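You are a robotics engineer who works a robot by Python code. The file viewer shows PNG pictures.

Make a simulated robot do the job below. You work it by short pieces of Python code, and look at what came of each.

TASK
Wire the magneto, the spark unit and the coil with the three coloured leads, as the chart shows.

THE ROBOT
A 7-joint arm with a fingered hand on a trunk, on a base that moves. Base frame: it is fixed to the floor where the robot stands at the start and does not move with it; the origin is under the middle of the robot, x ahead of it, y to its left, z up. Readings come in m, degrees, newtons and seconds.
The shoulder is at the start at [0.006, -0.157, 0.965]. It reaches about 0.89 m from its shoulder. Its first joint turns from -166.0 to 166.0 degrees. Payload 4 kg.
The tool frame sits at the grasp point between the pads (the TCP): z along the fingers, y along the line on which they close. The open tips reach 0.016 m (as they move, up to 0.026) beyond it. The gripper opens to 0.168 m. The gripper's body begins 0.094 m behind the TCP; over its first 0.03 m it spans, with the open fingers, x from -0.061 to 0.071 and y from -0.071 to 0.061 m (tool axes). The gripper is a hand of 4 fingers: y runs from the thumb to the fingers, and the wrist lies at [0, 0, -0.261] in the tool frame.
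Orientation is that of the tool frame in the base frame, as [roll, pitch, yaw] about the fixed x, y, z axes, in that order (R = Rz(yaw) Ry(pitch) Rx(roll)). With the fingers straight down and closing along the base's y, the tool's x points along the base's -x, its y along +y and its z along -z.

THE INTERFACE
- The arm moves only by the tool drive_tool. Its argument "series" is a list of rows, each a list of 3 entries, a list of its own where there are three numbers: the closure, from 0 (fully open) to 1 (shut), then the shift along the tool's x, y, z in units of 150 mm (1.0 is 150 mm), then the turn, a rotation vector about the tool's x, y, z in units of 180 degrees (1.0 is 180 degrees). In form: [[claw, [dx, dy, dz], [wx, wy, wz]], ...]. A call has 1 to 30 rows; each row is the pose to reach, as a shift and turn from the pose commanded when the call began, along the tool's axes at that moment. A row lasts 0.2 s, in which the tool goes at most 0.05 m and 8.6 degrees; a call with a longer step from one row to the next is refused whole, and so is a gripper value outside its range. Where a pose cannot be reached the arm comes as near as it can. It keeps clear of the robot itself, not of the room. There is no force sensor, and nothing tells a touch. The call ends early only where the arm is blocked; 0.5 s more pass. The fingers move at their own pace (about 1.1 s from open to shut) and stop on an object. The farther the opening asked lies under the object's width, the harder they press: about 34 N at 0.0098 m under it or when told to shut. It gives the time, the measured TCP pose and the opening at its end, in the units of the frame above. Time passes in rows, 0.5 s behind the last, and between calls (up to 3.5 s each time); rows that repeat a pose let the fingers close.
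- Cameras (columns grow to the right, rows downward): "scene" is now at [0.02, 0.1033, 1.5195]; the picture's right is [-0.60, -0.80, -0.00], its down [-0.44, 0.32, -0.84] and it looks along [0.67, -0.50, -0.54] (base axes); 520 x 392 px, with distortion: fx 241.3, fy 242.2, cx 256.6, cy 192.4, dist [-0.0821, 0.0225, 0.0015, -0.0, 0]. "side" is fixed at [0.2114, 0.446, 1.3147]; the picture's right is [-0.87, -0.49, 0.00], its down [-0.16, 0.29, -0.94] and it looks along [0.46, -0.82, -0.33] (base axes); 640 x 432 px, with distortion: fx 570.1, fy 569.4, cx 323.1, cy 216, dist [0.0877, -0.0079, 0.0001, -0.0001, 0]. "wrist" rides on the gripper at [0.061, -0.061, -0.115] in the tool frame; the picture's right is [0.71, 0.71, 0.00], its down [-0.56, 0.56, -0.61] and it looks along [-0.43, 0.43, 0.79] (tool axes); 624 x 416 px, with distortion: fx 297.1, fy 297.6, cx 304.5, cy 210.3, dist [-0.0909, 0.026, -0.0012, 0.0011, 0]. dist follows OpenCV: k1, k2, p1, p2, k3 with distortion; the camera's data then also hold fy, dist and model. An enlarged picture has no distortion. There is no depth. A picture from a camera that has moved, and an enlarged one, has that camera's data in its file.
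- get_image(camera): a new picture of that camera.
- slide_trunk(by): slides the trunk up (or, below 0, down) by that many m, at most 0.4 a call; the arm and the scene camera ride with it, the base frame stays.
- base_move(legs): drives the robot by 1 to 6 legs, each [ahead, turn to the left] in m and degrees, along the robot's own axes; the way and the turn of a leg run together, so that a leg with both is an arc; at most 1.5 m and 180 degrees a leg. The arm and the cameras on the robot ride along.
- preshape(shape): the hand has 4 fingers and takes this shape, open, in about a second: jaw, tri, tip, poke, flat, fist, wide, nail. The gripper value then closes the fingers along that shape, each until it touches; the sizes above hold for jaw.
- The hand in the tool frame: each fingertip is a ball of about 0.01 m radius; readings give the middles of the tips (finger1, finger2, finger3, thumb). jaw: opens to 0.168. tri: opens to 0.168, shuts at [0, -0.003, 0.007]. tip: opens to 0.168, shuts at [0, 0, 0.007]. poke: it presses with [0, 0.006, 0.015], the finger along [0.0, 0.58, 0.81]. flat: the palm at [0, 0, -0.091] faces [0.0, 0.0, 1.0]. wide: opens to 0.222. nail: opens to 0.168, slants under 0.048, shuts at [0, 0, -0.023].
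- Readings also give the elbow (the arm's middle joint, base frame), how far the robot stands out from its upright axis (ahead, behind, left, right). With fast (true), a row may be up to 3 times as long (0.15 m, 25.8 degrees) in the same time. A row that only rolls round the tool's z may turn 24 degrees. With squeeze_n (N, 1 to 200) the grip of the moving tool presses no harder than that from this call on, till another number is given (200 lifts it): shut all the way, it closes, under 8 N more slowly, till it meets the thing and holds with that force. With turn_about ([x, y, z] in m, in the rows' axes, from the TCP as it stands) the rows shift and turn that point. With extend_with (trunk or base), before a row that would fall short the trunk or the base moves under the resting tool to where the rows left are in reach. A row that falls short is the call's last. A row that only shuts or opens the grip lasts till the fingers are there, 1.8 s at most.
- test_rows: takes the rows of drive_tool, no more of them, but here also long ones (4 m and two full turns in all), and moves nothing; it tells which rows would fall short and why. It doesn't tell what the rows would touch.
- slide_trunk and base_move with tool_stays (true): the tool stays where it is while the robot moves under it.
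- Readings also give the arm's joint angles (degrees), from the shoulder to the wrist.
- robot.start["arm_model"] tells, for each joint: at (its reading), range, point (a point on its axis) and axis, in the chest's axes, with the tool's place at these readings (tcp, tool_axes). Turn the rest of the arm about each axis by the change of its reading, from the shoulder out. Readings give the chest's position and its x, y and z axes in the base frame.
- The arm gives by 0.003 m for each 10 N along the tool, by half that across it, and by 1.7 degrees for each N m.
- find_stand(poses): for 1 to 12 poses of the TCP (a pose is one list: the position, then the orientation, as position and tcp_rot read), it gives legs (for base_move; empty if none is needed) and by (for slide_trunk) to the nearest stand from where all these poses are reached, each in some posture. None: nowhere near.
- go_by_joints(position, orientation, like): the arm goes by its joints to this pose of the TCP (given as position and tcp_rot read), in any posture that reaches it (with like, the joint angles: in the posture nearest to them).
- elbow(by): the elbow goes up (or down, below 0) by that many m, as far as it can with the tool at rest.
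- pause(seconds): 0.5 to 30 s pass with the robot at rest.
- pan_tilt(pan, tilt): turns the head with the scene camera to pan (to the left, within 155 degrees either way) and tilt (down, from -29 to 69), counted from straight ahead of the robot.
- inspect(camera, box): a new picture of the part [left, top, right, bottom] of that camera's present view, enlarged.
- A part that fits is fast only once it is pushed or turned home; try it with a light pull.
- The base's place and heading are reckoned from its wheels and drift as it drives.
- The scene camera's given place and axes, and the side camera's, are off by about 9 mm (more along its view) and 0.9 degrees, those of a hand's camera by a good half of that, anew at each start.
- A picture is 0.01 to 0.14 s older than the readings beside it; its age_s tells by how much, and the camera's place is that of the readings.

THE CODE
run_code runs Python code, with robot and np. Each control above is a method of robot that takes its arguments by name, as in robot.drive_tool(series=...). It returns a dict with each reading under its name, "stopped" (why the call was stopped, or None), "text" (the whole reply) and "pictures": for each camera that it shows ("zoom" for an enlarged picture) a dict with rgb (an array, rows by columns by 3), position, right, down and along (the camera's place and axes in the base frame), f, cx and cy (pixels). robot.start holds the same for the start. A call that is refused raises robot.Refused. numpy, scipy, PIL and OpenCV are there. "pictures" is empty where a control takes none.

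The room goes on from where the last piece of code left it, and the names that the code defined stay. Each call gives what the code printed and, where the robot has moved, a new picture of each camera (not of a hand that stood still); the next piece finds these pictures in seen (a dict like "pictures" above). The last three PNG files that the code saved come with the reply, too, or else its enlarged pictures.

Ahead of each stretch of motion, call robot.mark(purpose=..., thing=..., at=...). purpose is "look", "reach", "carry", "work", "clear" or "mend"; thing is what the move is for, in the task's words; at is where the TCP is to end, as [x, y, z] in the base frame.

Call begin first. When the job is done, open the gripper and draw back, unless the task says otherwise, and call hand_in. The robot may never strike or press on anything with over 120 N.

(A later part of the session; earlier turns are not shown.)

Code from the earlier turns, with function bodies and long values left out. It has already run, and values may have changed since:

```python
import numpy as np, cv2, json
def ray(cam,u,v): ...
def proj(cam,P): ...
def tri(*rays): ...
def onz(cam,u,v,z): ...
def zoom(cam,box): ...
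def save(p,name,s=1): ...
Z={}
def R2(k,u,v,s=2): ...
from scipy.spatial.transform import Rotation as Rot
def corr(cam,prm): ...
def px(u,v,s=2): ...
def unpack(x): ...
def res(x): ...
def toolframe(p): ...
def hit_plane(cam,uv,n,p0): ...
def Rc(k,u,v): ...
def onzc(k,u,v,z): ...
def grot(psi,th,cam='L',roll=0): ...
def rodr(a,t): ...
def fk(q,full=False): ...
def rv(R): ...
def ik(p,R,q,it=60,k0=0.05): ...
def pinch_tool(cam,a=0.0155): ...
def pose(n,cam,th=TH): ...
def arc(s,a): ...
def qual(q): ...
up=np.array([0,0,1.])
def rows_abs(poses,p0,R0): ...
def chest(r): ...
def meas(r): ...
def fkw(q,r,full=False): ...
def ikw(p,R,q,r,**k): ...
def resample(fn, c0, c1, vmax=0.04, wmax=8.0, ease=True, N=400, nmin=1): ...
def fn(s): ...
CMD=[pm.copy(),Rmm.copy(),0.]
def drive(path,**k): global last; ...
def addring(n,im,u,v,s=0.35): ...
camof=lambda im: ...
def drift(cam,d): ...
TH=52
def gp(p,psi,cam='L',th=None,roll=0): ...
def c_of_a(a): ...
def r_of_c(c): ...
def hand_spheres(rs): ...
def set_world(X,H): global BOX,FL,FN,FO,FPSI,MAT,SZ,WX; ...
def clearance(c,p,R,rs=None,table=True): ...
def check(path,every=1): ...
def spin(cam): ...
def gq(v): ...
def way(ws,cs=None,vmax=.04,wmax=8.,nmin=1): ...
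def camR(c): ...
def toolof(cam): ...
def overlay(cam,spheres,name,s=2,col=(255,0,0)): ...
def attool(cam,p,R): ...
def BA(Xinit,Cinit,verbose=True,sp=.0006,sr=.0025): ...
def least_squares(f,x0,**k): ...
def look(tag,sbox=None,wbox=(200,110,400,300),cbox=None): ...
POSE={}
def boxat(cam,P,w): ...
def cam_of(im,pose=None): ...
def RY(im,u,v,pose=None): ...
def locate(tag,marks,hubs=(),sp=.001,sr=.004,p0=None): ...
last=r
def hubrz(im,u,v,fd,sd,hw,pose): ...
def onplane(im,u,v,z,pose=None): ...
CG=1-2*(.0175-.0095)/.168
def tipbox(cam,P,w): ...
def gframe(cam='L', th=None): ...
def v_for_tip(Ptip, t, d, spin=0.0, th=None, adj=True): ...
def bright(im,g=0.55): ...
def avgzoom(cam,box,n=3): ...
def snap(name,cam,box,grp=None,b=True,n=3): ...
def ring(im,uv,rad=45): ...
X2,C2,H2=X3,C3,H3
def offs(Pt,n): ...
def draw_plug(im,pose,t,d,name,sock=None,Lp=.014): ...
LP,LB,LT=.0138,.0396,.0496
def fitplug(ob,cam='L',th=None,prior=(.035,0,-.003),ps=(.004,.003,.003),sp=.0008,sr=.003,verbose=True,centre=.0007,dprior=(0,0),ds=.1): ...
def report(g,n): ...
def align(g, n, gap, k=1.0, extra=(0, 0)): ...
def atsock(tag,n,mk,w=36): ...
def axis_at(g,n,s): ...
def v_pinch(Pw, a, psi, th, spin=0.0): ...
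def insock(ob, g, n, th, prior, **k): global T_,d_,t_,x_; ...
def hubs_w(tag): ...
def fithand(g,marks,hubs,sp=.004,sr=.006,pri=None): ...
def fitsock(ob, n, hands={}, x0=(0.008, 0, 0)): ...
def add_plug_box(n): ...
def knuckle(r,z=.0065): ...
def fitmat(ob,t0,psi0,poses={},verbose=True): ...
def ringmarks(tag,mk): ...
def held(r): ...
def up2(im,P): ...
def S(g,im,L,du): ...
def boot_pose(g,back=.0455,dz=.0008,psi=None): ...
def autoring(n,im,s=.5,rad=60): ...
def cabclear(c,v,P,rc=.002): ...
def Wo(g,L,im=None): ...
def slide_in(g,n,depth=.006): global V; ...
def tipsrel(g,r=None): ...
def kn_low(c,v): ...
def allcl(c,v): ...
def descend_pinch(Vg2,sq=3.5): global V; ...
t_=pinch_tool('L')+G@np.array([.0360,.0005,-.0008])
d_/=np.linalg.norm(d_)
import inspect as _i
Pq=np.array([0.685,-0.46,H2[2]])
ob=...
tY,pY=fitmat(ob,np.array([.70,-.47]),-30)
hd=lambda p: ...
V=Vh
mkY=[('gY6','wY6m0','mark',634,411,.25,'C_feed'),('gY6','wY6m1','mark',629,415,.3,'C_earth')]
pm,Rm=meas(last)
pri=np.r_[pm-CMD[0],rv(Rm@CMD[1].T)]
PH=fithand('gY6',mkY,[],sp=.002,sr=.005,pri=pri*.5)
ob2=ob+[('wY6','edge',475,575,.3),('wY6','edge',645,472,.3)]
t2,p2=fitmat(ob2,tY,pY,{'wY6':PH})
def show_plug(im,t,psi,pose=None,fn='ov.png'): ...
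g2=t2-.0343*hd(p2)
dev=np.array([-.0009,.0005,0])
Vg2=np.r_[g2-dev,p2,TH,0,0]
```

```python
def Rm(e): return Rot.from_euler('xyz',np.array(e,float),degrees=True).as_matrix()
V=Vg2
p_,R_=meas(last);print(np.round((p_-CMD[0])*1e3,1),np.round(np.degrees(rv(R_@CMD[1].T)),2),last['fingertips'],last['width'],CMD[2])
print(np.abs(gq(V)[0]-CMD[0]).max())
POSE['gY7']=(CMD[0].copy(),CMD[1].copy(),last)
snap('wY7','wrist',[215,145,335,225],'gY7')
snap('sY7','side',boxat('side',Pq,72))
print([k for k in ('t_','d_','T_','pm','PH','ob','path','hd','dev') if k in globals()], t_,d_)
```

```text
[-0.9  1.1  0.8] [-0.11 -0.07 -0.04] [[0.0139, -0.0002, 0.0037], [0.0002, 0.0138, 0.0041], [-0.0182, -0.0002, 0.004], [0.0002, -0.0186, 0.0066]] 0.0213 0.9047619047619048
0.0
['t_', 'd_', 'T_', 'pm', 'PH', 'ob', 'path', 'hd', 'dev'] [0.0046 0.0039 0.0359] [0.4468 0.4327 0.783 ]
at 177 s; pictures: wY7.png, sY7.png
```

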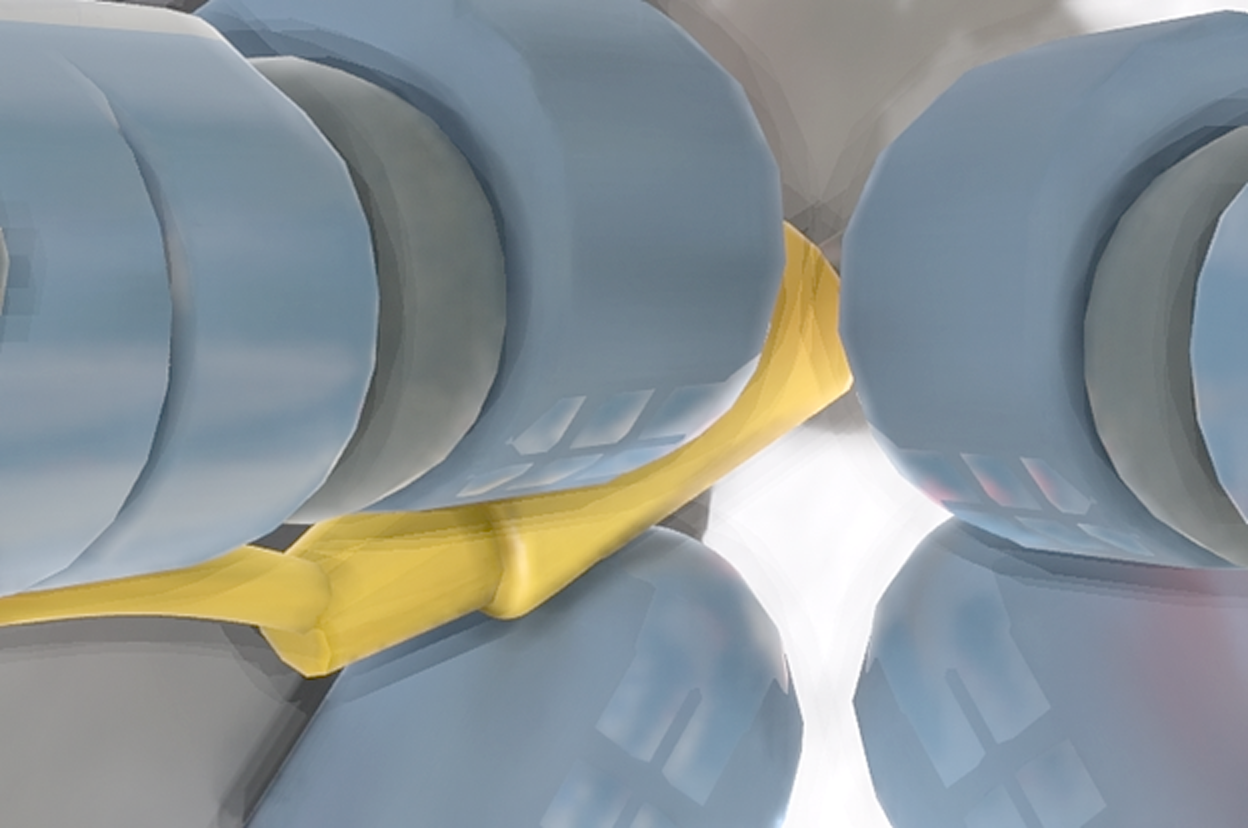

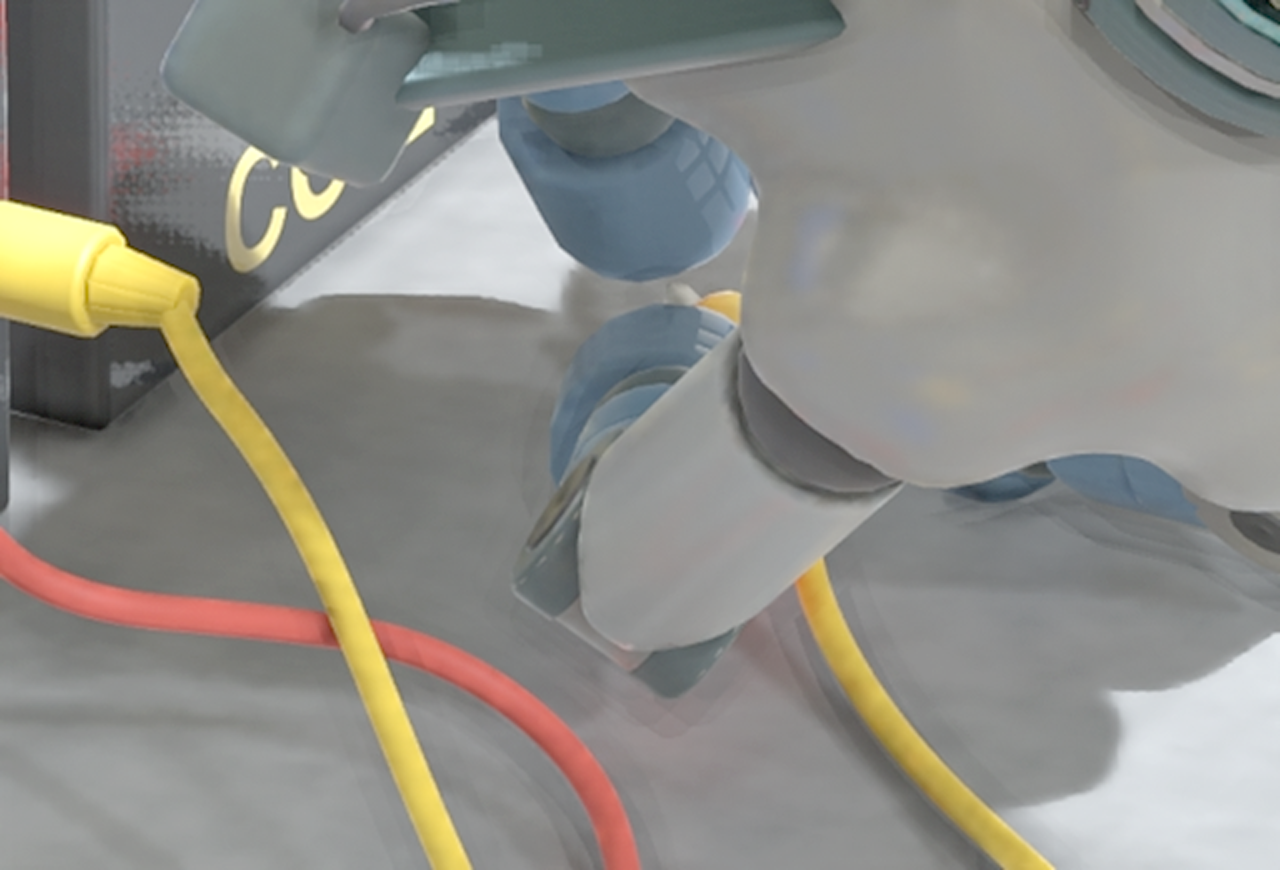

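```python
n='C_feed'
Vs=np.r_[0.7027,-0.4713,0.8478,0.6,51.5,0,0]
print(np.round((gq(Vs)[1]@t_+gq(Vs)[0]-X2[n])*1e3,1))
robot.mark(purpose='carry',thing='yellow lead to coil FEED',at=[float(x) for x in gq(Vs)[0]])
lift=[(CG,)+gq(V+np.r_[z*up,0,0,0,0]) for z in (.002,.005)]
ws=[V+np.r_[.005*up,0,0,0,0],V+np.r_[.001,0,.012,3,0,0,0],np.r_[.684,-.4727,.836,-16,51.8,0,0],np.r_[.696,-.4715,.8468,-2,51.5,0,0],Vs]
path=lift+way(ws,[CG]*5,vmax=.007,wmax=5.)
print(len(path),min(clearance(*x)[0] for x in path))
r=drive(path);V=Vs
mkW=atsock('Y8',n,['C_earth'])
```

```text
[-5.   0.2 -0.8]
13 (np.float64(14.0), 'coil', 'tip0')
t 180.0 pos [ 0.7059 -0.4712  0.8637] err mm [-1.   0.1 -0.6] deg [0.36 0.01 0.13] w 0.019 q [79.0, -65.7, 45.0, 91.9, -29.9, -0.9, 17.6] chest z 1.0441
tips [[0.0158, 0.0001, 0.0049], [-0.0002, 0.016, 0.0046], [-0.0187, 0.0, 0.0056], [0.0002, -0.0186, 0.0066]]
none C_earth wY8m0
at 180 s; pictures: scene, wrist, side, sY8.png, wY8.png
```

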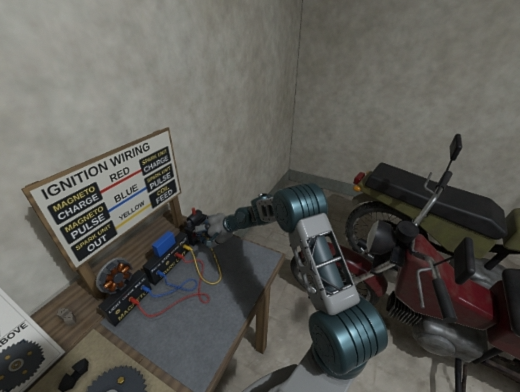

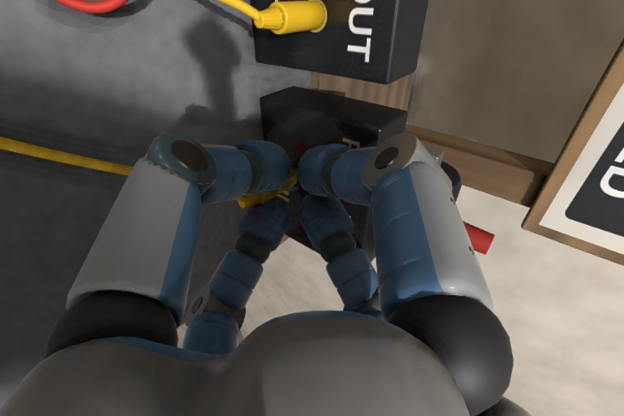

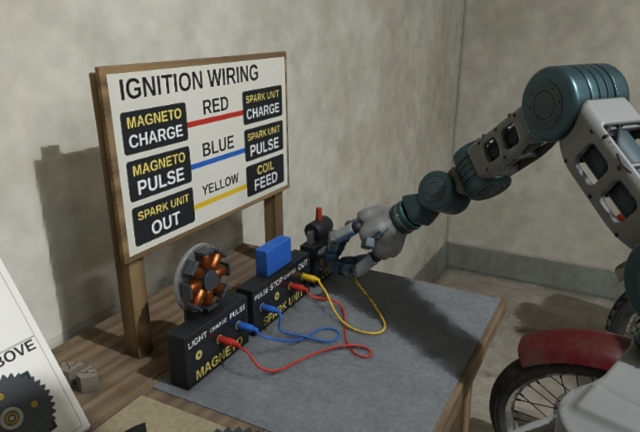

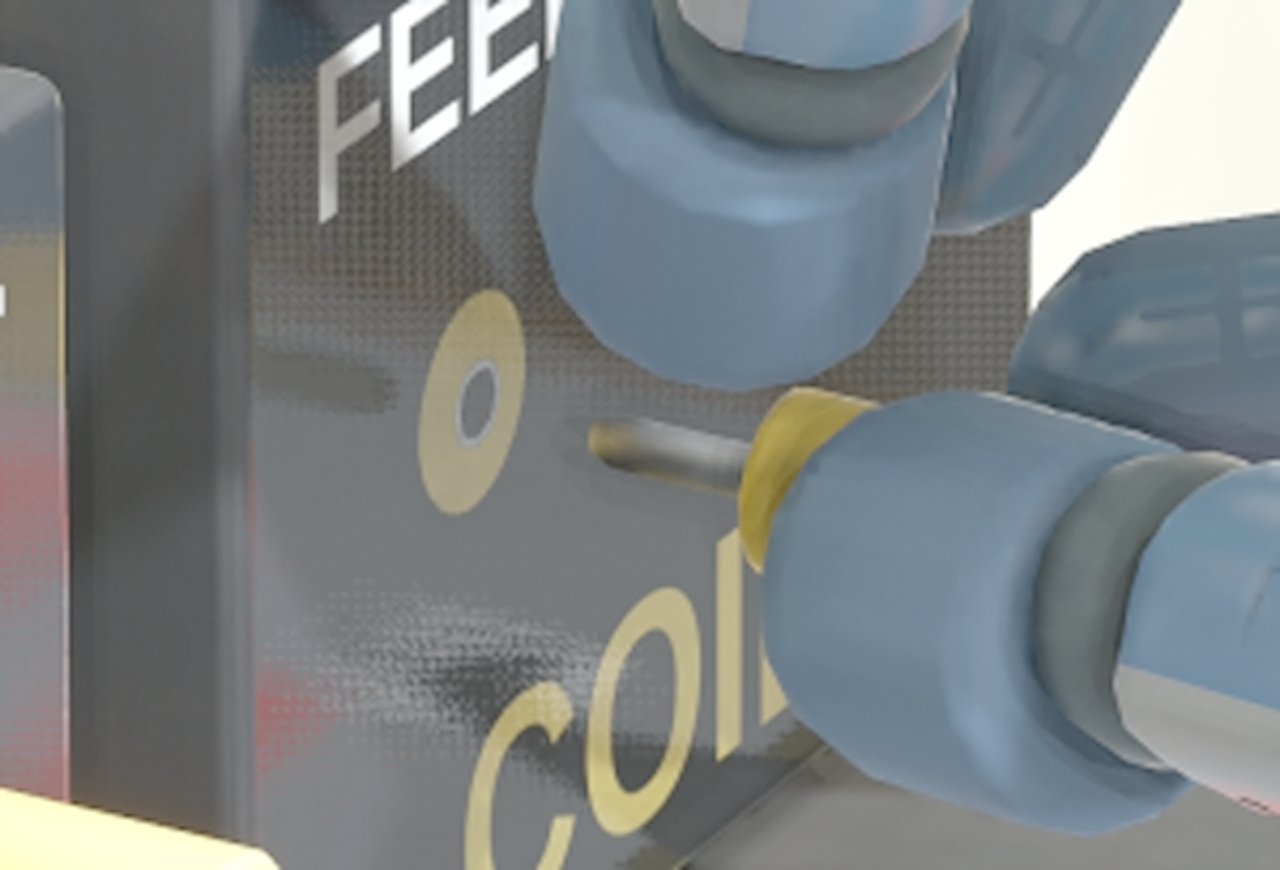

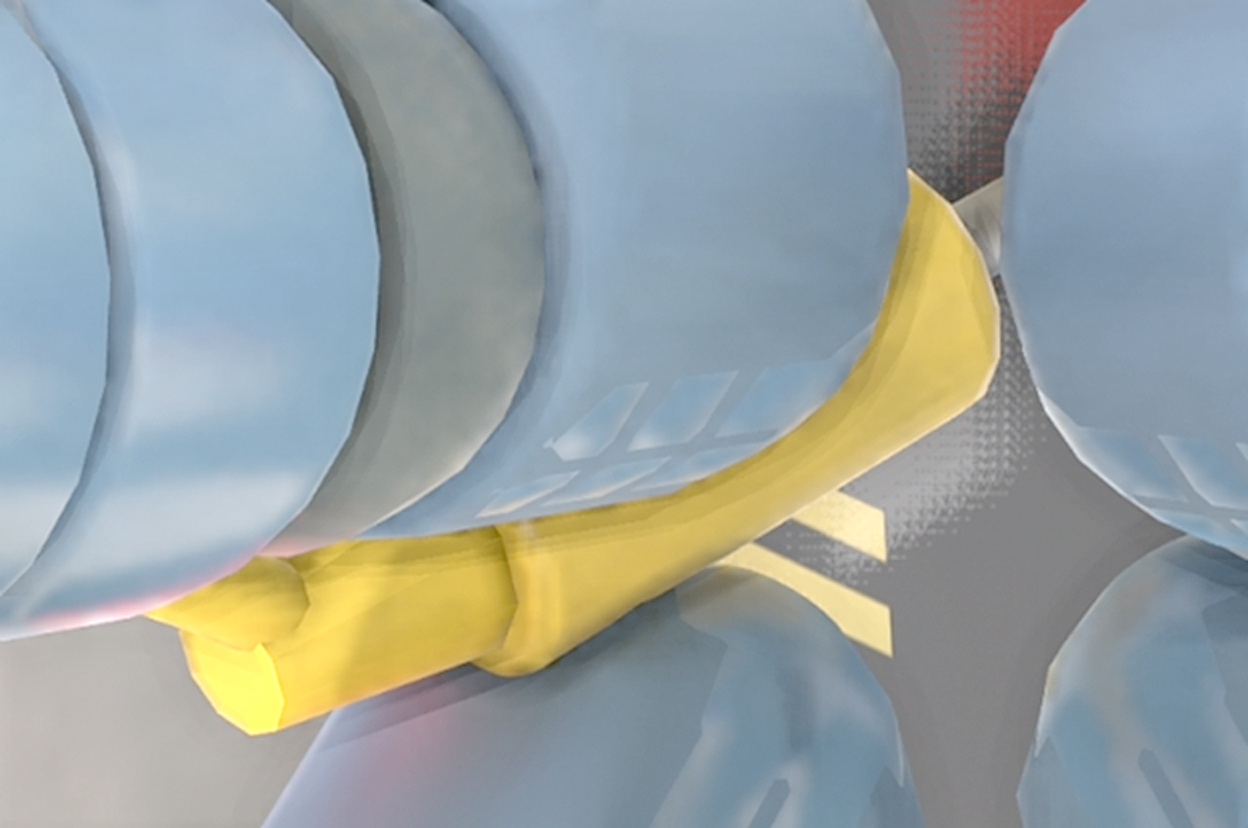

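```python
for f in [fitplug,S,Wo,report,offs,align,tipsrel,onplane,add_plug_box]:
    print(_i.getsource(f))
print(up2('sY8',X2[n]))
save(bright(Z['wY8f']),'f.png',2)
```

```text
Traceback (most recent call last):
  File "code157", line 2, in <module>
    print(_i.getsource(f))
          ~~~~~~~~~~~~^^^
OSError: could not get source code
at 180 s; pictures: none, as the robot has not moved
```

```python
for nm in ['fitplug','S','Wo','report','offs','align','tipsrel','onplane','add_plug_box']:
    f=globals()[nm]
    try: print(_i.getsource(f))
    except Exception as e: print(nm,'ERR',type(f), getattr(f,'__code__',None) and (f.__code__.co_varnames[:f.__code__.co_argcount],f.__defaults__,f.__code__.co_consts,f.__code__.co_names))
print(up2('sY8',X2[n]))
save(bright(Z['wY8f']),'f.png',2)
```

```text
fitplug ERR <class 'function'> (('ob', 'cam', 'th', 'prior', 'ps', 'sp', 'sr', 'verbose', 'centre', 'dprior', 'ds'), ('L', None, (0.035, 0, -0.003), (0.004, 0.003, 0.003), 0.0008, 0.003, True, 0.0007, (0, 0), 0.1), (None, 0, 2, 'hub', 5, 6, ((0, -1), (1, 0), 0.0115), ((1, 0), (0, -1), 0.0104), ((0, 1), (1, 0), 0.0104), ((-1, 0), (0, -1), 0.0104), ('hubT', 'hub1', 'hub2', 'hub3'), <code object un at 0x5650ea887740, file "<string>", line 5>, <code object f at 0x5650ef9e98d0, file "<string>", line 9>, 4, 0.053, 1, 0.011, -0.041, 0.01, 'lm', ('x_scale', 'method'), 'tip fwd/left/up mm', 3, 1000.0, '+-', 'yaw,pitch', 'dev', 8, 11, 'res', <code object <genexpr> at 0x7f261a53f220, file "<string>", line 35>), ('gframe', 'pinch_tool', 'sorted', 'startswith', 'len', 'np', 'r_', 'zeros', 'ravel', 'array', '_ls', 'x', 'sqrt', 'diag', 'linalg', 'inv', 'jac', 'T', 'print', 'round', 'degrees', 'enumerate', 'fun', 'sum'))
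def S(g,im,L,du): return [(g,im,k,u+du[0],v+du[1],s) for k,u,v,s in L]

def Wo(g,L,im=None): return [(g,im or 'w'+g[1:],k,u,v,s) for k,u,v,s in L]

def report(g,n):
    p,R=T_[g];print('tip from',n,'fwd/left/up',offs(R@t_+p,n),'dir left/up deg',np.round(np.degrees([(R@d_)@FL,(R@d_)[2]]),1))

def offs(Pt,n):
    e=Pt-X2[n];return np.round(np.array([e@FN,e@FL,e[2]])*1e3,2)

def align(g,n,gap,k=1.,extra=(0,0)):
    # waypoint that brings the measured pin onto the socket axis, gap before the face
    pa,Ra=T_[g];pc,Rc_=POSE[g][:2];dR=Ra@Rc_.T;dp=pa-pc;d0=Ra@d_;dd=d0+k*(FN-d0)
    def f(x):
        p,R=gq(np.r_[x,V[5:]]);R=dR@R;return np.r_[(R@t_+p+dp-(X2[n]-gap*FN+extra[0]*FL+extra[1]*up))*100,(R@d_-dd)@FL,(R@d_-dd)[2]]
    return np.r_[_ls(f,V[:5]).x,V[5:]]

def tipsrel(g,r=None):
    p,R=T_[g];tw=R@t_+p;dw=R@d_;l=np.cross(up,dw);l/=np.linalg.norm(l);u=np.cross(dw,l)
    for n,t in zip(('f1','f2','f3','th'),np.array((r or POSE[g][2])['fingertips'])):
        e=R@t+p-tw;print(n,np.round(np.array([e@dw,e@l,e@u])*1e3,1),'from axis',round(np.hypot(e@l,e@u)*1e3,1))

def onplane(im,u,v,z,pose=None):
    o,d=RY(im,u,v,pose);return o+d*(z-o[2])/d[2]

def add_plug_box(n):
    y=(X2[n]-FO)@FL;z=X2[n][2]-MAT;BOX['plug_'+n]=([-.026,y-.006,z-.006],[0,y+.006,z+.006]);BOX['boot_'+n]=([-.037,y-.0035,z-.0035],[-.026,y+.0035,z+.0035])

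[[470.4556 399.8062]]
at 180 s; pictures: f.png
```

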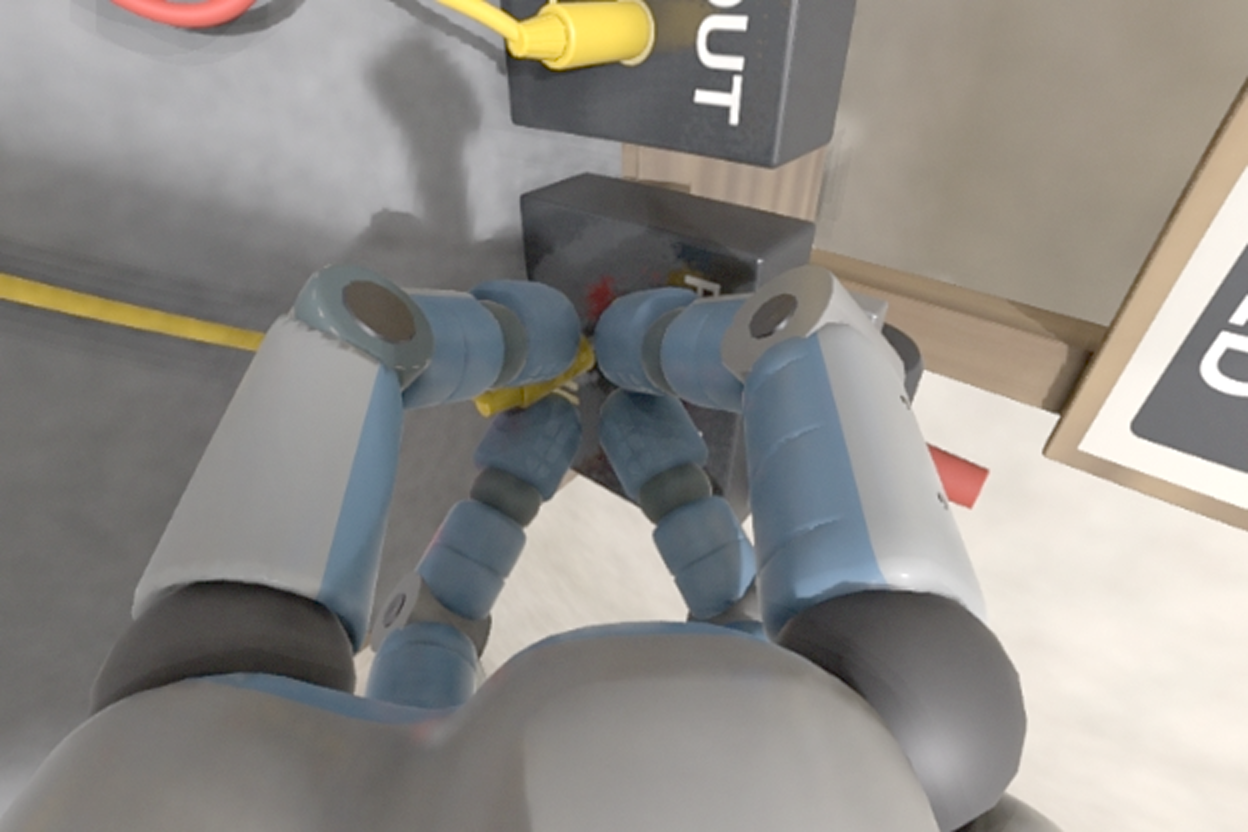

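```python
import linecache
ks=[k for k in linecache.cache if k.startswith('code')]
ks.sort(key=lambda s:int(s[4:]))
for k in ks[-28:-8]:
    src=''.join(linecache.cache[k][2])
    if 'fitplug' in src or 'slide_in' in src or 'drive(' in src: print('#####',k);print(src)
```

```text
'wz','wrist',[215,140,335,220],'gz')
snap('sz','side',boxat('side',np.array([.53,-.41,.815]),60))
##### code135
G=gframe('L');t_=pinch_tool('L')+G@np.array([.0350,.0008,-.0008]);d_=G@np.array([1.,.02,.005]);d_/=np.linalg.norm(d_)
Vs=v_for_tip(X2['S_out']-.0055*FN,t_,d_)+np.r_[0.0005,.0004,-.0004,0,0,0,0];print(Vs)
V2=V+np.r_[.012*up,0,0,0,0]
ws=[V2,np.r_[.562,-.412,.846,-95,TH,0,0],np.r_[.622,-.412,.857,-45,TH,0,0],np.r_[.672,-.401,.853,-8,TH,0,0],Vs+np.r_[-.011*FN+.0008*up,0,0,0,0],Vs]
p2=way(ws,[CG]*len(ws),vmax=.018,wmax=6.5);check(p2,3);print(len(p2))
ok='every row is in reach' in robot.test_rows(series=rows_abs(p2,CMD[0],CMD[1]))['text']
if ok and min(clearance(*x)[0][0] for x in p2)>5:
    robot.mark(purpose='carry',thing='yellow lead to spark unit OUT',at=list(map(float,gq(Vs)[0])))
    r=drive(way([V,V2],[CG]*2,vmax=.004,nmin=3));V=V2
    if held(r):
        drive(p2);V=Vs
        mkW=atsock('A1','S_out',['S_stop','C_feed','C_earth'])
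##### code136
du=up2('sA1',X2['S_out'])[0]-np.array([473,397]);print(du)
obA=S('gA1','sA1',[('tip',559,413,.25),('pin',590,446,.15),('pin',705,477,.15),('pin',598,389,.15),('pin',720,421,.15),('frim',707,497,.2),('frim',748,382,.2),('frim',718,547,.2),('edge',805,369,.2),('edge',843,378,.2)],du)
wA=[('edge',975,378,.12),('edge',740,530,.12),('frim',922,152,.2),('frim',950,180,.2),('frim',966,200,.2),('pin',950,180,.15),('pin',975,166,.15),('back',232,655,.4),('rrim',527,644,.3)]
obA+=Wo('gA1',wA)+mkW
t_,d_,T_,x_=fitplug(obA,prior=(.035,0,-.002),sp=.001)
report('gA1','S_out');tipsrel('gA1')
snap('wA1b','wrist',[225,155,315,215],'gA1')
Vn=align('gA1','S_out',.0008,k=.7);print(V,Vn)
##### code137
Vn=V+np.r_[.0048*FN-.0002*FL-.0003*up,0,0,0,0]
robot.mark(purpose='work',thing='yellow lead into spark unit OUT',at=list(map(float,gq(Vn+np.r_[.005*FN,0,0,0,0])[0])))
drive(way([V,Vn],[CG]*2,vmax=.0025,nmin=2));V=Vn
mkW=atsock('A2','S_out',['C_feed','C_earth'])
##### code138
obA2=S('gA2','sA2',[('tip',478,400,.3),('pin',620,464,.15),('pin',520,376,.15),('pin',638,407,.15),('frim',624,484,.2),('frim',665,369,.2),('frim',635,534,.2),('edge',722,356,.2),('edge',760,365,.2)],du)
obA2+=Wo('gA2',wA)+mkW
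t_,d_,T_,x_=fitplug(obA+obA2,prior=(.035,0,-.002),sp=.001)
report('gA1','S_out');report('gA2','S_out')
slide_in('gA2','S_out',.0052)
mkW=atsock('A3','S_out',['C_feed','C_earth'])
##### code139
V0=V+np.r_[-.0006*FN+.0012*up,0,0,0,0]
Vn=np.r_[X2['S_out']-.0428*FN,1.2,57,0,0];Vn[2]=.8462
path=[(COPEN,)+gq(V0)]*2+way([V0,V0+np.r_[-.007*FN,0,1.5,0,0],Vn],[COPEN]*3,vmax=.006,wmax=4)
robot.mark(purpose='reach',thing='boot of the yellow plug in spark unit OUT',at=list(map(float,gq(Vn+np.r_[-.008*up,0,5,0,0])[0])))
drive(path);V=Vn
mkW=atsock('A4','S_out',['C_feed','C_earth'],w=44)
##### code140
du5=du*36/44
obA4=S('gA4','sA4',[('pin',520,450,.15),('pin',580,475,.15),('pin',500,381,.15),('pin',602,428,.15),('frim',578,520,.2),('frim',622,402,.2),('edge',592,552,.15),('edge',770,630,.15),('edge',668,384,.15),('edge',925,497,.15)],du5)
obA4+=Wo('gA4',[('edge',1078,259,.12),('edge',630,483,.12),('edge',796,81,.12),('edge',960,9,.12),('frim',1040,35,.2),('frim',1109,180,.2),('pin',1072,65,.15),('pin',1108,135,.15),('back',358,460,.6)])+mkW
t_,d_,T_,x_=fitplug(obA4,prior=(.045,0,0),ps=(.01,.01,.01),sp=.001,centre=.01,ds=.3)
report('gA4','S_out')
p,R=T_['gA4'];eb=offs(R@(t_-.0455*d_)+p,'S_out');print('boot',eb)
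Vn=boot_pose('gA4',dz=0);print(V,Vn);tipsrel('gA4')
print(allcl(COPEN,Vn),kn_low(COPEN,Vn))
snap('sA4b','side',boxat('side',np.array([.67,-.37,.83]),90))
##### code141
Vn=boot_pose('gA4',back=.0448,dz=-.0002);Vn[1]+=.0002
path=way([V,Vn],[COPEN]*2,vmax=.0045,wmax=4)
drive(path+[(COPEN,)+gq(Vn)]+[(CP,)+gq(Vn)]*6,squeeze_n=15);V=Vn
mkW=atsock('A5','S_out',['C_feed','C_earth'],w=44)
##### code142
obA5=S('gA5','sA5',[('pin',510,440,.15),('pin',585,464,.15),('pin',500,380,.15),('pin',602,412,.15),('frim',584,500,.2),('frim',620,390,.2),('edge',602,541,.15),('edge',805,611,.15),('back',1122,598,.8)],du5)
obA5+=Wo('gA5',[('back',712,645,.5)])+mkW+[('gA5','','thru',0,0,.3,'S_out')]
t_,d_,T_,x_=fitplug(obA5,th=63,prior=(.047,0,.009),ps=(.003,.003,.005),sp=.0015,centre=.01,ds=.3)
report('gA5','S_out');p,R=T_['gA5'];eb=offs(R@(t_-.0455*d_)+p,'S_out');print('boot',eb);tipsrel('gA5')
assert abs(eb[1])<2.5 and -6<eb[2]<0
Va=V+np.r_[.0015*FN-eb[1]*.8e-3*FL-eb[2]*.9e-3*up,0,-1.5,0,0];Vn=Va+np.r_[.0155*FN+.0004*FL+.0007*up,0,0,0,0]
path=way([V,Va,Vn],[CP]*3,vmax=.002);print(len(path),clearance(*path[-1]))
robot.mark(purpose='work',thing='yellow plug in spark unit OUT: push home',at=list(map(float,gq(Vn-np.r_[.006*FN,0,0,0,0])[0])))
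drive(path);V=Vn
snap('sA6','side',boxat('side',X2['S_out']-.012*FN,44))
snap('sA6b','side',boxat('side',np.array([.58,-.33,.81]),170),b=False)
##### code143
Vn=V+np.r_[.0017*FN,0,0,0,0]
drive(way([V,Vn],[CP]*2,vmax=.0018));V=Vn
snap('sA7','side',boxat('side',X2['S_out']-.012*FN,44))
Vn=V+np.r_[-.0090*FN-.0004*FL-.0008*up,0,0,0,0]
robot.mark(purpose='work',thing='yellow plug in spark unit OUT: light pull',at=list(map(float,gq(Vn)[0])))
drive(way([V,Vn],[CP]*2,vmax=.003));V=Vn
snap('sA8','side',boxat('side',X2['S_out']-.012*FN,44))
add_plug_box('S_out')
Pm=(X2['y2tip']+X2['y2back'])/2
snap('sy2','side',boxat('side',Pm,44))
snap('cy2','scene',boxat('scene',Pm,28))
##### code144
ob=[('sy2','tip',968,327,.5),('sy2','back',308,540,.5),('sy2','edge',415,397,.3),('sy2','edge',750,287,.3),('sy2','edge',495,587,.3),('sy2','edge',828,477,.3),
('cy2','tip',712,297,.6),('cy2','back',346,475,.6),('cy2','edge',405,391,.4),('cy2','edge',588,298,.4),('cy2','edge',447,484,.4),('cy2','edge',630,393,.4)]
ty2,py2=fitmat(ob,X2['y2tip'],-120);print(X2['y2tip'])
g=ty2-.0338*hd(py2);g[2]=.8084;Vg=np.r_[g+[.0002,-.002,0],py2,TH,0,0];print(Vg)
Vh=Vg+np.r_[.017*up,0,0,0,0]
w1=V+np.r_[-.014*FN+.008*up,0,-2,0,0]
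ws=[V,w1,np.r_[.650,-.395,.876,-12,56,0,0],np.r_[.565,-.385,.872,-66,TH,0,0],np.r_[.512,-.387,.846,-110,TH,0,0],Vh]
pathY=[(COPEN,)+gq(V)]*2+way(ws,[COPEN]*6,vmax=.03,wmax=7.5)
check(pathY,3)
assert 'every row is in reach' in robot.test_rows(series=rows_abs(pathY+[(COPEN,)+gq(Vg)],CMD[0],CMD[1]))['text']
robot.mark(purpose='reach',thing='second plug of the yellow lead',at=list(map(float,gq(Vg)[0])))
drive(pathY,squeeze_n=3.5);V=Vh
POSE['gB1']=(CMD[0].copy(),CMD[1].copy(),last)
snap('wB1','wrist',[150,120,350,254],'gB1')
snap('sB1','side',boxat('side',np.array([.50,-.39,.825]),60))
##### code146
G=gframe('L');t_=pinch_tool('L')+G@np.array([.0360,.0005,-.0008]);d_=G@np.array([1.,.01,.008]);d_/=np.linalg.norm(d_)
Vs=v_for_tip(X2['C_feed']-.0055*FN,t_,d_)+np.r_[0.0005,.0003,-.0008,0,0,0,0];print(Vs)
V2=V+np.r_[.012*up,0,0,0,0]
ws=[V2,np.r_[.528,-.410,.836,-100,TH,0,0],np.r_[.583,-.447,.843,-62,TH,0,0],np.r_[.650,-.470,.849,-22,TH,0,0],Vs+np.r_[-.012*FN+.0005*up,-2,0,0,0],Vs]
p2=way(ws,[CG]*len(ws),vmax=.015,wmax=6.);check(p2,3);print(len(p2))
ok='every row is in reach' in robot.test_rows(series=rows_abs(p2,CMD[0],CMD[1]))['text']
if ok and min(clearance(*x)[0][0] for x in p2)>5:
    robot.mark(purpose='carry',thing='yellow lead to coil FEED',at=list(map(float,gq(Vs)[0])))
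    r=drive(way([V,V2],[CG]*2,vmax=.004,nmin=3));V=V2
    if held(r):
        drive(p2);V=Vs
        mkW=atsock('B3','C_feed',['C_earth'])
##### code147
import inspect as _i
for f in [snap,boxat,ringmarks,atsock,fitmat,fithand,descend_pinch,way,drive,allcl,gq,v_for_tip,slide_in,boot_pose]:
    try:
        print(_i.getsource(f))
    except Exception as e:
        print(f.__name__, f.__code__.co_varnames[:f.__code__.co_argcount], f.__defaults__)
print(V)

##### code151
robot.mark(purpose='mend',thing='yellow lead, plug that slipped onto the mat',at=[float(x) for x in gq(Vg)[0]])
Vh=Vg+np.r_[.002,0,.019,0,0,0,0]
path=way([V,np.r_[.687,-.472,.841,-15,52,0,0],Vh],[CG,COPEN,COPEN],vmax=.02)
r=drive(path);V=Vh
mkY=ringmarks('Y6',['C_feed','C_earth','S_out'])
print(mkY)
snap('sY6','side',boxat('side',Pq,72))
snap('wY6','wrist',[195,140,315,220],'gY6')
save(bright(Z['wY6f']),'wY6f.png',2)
at 180 s; pictures: none, as the robot has not moved
```

```python
def onface(im,u,v,pose,P0):
    o,d=RY(im,u,v,pose);return o+d*((P0-o)@FN)/(d@FN)
ring=onface('wY6m0',634,411,PH,X2[n]);sh=X2[n]-ring;print(np.round(sh*1e3,2))
for k,(u,v) in {'I1':(443,730),'I2':(458,762),'L1':(476,788),'L2':(490,820)}.items():
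    X2[k]=onface('wY6m0',u,v,PH,X2[n])+sh;print(k,offs(X2[k],n))
du=up2('sY8',X2[n])[0]-np.array([478,403]);print(du)
obY=S('gY8','sY8',[('tip',588,438,.25),('pin',630,419,.15),('pin',748,442,.15),('pin',625,470,.15),('pin',738,493,.15),('frim',739,500,.2),('frim',785,394,.2),('frim',750,550,.2),('edge',820,390,.2),('edge',866,400,.2)],du)
wY=[('edge',975,402,.12),('edge',740,548,.12),('frim',915,172,.2),('frim',950,203,.2),('frim',975,242,.2),('frim',998,310,.2),('pin',957,201,.15),('pin',998,180,.15),('back',230,680,.4),('rrim',525,675,.3)]
mkL=[('gY8','wY8','mark',u,v,.3,k) for k,(u,v) in {'I1':(884,512),'I2':(887,561),'L1':(889,605),'L2':(892,656)}.items()]
obY+=Wo('gY8',wY)+mkL
t_,d_,T_,x_=fitplug(obY,prior=(.035,0,-.002),sp=.001)
report('gY8',n);tipsrel('gY8')
Vn=align('gY8',n,.0008,k=.7);print(V,Vn)
```

```text
[ 0.   -0.09 -0.02]
I1 [ -0.   -34.11 -23.  ]
I2 [  0.   -37.52 -23.25]
L1 [ -0.   -40.19 -22.99]
L2 [ -0.   -43.83 -23.33]
[-7.5444 -3.1938]
tip fwd/left/up mm [35.49 -0.81 -1.53] +- [0.47 0.42 0.44] yaw,pitch [-0.6  1.4] +- [0.7 0.7]
gY8 dev [-1.09 -1.73 -0.19] [ 0.02  0.19 -0.11]
res [ 1.1 -0.9 -2.2 -0.2 -0.6 -2.3  1.1  0.5 -1.3 -0.2  0.1 -0.6 -0.5  0.   0.2 -0.2 -0.4 -0.5 -1.1 -1.6 -0.2 -0.9  0.   0.2  0.7  0.5  0.2 -0.   0.8  0.6]
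tip from C_feed fwd/left/up [-6.66 -2.78 -1.86] dir left/up deg [-1.3  0.7]
f1 [-20.2  11.7  24.4] from axis 27.1
f2 [-20.2 -10.9  24.5] from axis 26.8
f3 [-34.9 -12.8   5.1] from axis 13.8
th [-34.3  13.7   4.6] from axis 14.5
[ 0.7027 -0.4713  0.8478  0.6    51.5     0.      0.    ] [ 0.7085 -0.469   0.85    1.4981 50.9801  0.      0.    ]
at 180 s; pictures: none, as the robot has not moved
```

```python
Vn=V+np.r_[.0054*FN+.0022*FL+.0018*up,.7,-.3,0,0]
p0_,R0_=gq(V);p1_,R1_=gq(Vn);print('tip move',np.round(((R1_@t_+p1_)-(R0_@t_+p0_))*1e3,2))
robot.mark(purpose='work',thing='yellow lead into coil FEED',at=list(map(float,gq(Vn+np.r_[.005*FN,0,0,0,0])[0])))
Vm=V+np.r_[.002*FN+.0018*FL+.0015*up,.5,-.2,0,0]
drive(way([V,Vm,Vn],[CG]*3,vmax=.0028,nmin=2));V=Vn
mkW=atsock('Y9',n,[])
```

```text
tip move [5.35 2.74 1.61]
t 181.2 pos [ 0.7119 -0.4676  0.8653] err mm [-0.4  1.3 -0.8] deg [ 0.11  0.26 -0.05] w 0.019 q [78.1, -65.4, 44.9, 91.4, -29.5, 0.0, 17.9] chest z 1.0441
tips [[0.0158, 0.0001, 0.0049], [-0.0002, 0.016, 0.0046], [-0.0187, 0.0, 0.0056], [0.0002, -0.0186, 0.0066]]
at 181 s; pictures: scene, wrist, side, sY9.png, wY9.png
```

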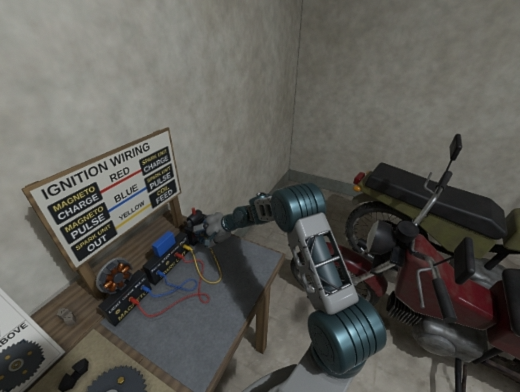

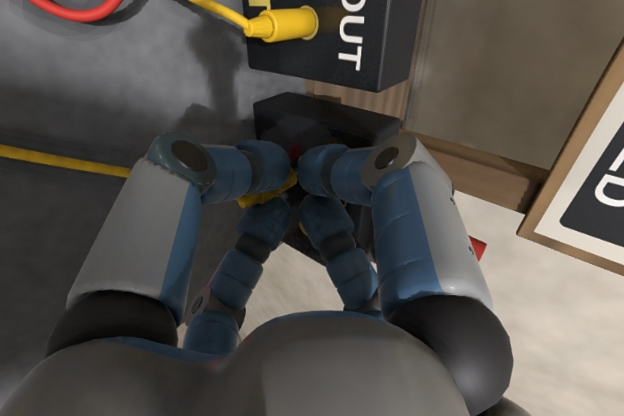

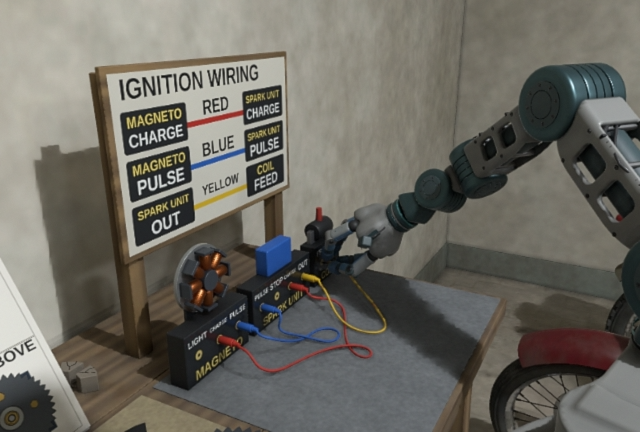

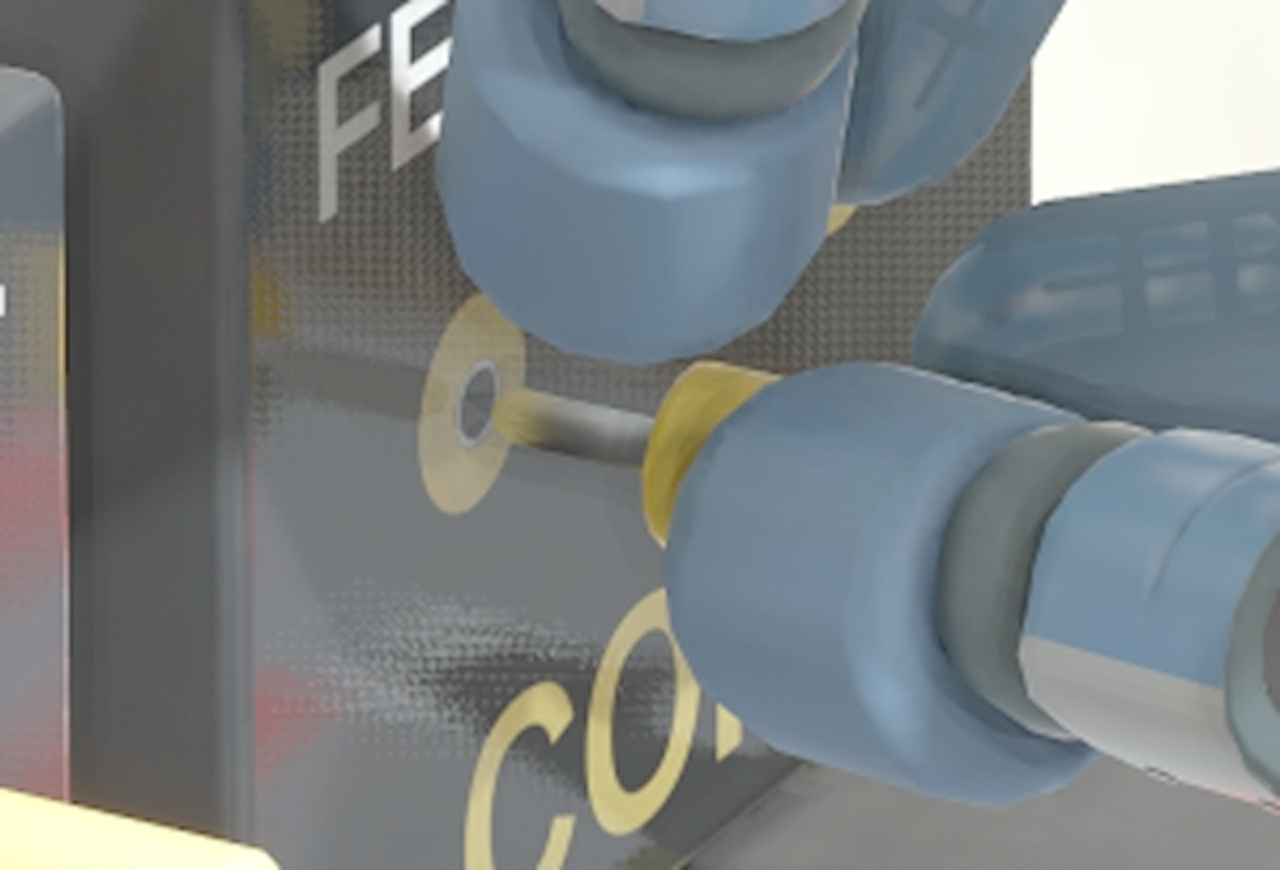

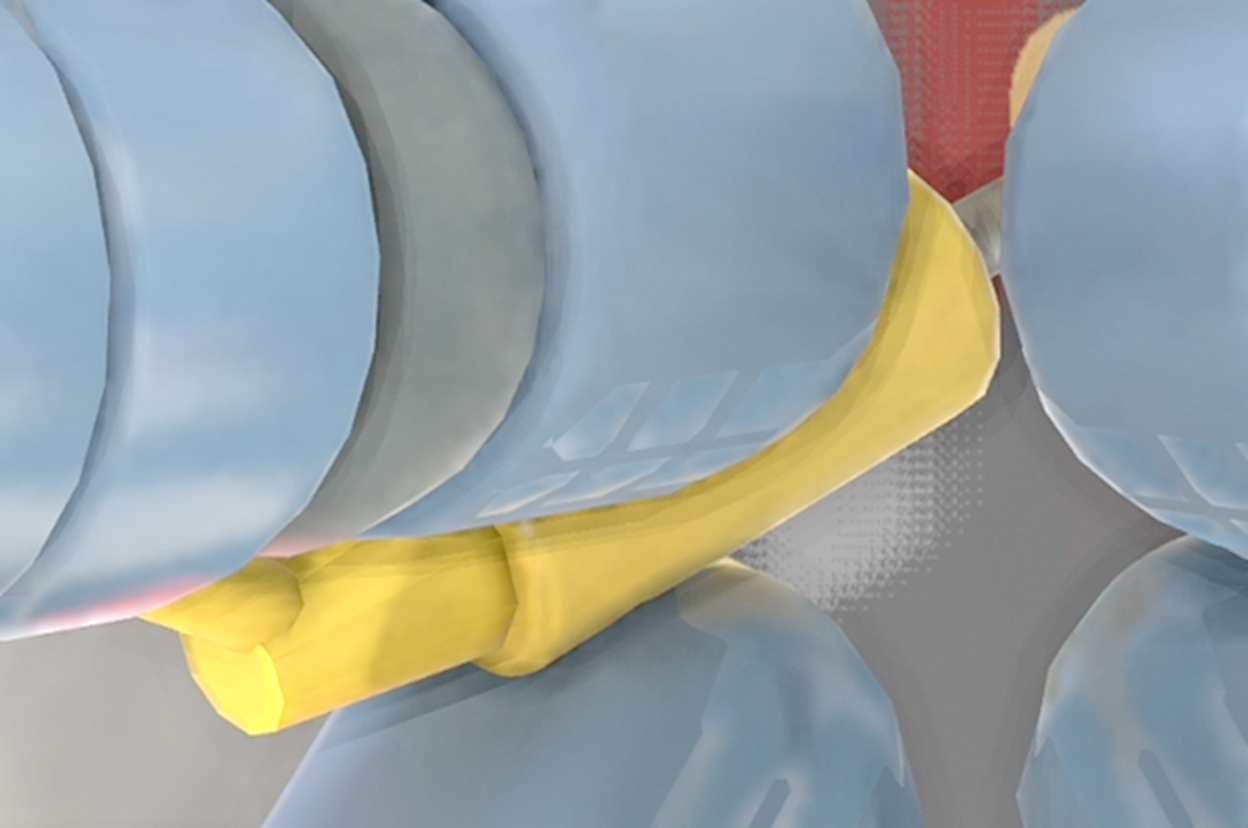

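```python
obY2=S('gY9','sY9',[('tip',493,410,.3),('pin',535,391,.15),('pin',653,414,.15),('pin',530,446,.15),('pin',643,467,.15),('frim',643,472,.2),('frim',690,366,.2),('frim',654,522,.2),('edge',725,362,.2),('edge',771,372,.2)],du)
obY2+=Wo('gY9',wY)
t_,d_,T_,x_=fitplug(obY+obY2,prior=(.035,0,-.002),sp=.001)
report('gY8',n);report('gY9',n)
# ring edge in wrist picture as a check
from PIL import Image,ImageDraw
c=cam_of('wY9',T_['gY9']);I=Image.open('wY9.png').convert('RGB');D=ImageDraw.Draw(I)
for rr in (.0068,.002):
    P=np.array([X2[n]+rr*(np.cos(a)*FL+np.sin(a)*up) for a in np.linspace(0,6.3,40)]);uv=(proj(c,P)+.5)*2-.5;D.line([tuple(x) for x in uv],fill=(0,255,0),width=2)
p,R=T_['gY9'];uv=(proj(c,R@t_+p)[0]+.5)*2-.5;D.ellipse([uv[0]-4,uv[1]-4,uv[0]+4,uv[1]+4],outline=(255,0,0))
for k in ('I1','I2','L1','L2'):
    uv=(proj(c,X2[k])[0]+.5)*2-.5;D.ellipse([uv[0]-4,uv[1]-4,uv[0]+4,uv[1]+4],outline=(255,0,0))
I.save('ov1.png')
c=cam_of('wY6m0',PH);I=Image.open('a.png').convert('RGB');D=ImageDraw.Draw(I)
for rr in (.0068,.002):
    P=np.array([X2[n]+rr*(np.cos(a)*FL+np.sin(a)*up) for a in np.linspace(0,6.3,40)]);uv=(proj(c,P)+.5)*2-.5;D.line([tuple(x) for x in uv],fill=(0,255,0),width=2)
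I.save('ov2.png')
```

```text
tip fwd/left/up mm [35.24 -0.69 -1.38] +- [0.43 0.35 0.37] yaw,pitch [-0.8  1.4] +- [0.5 0.5]
gY8 dev [-0.86 -1.86 -0.35] [ 0.02  0.2  -0.14]
gY9 dev [-1.3  -0.87  0.2 ] [-0.01  0.07  0.02]
res [ 1.3 -0.9 -2.2 -0.2 -0.6 -2.3  1.1  0.6 -1.2 -0.2  0.  -0.6 -0.4  0.1  0.3 -0.  -0.3 -0.5 -1.1 -1.5 -0.  -0.8  0.1  0.2  0.8  0.6  0.3  0.   0.9  0.6  0.3
 -0.4 -1.4  0.1  0.2 -1.7  0.9 -0.1 -1.4 -0.2 -0.1 -0.6 -0.4  0.1  0.3 -0.  -0.3 -0.5 -1.1 -1.5 -0.  -0.8]
tip from C_feed fwd/left/up [-6.69 -2.81 -1.88] dir left/up deg [-1.4  0.6]
tip from C_feed fwd/left/up [-1.66  0.91  0.36] dir left/up deg [-0.6  0.5]
at 181 s; pictures: ov1.png, ov2.png
```

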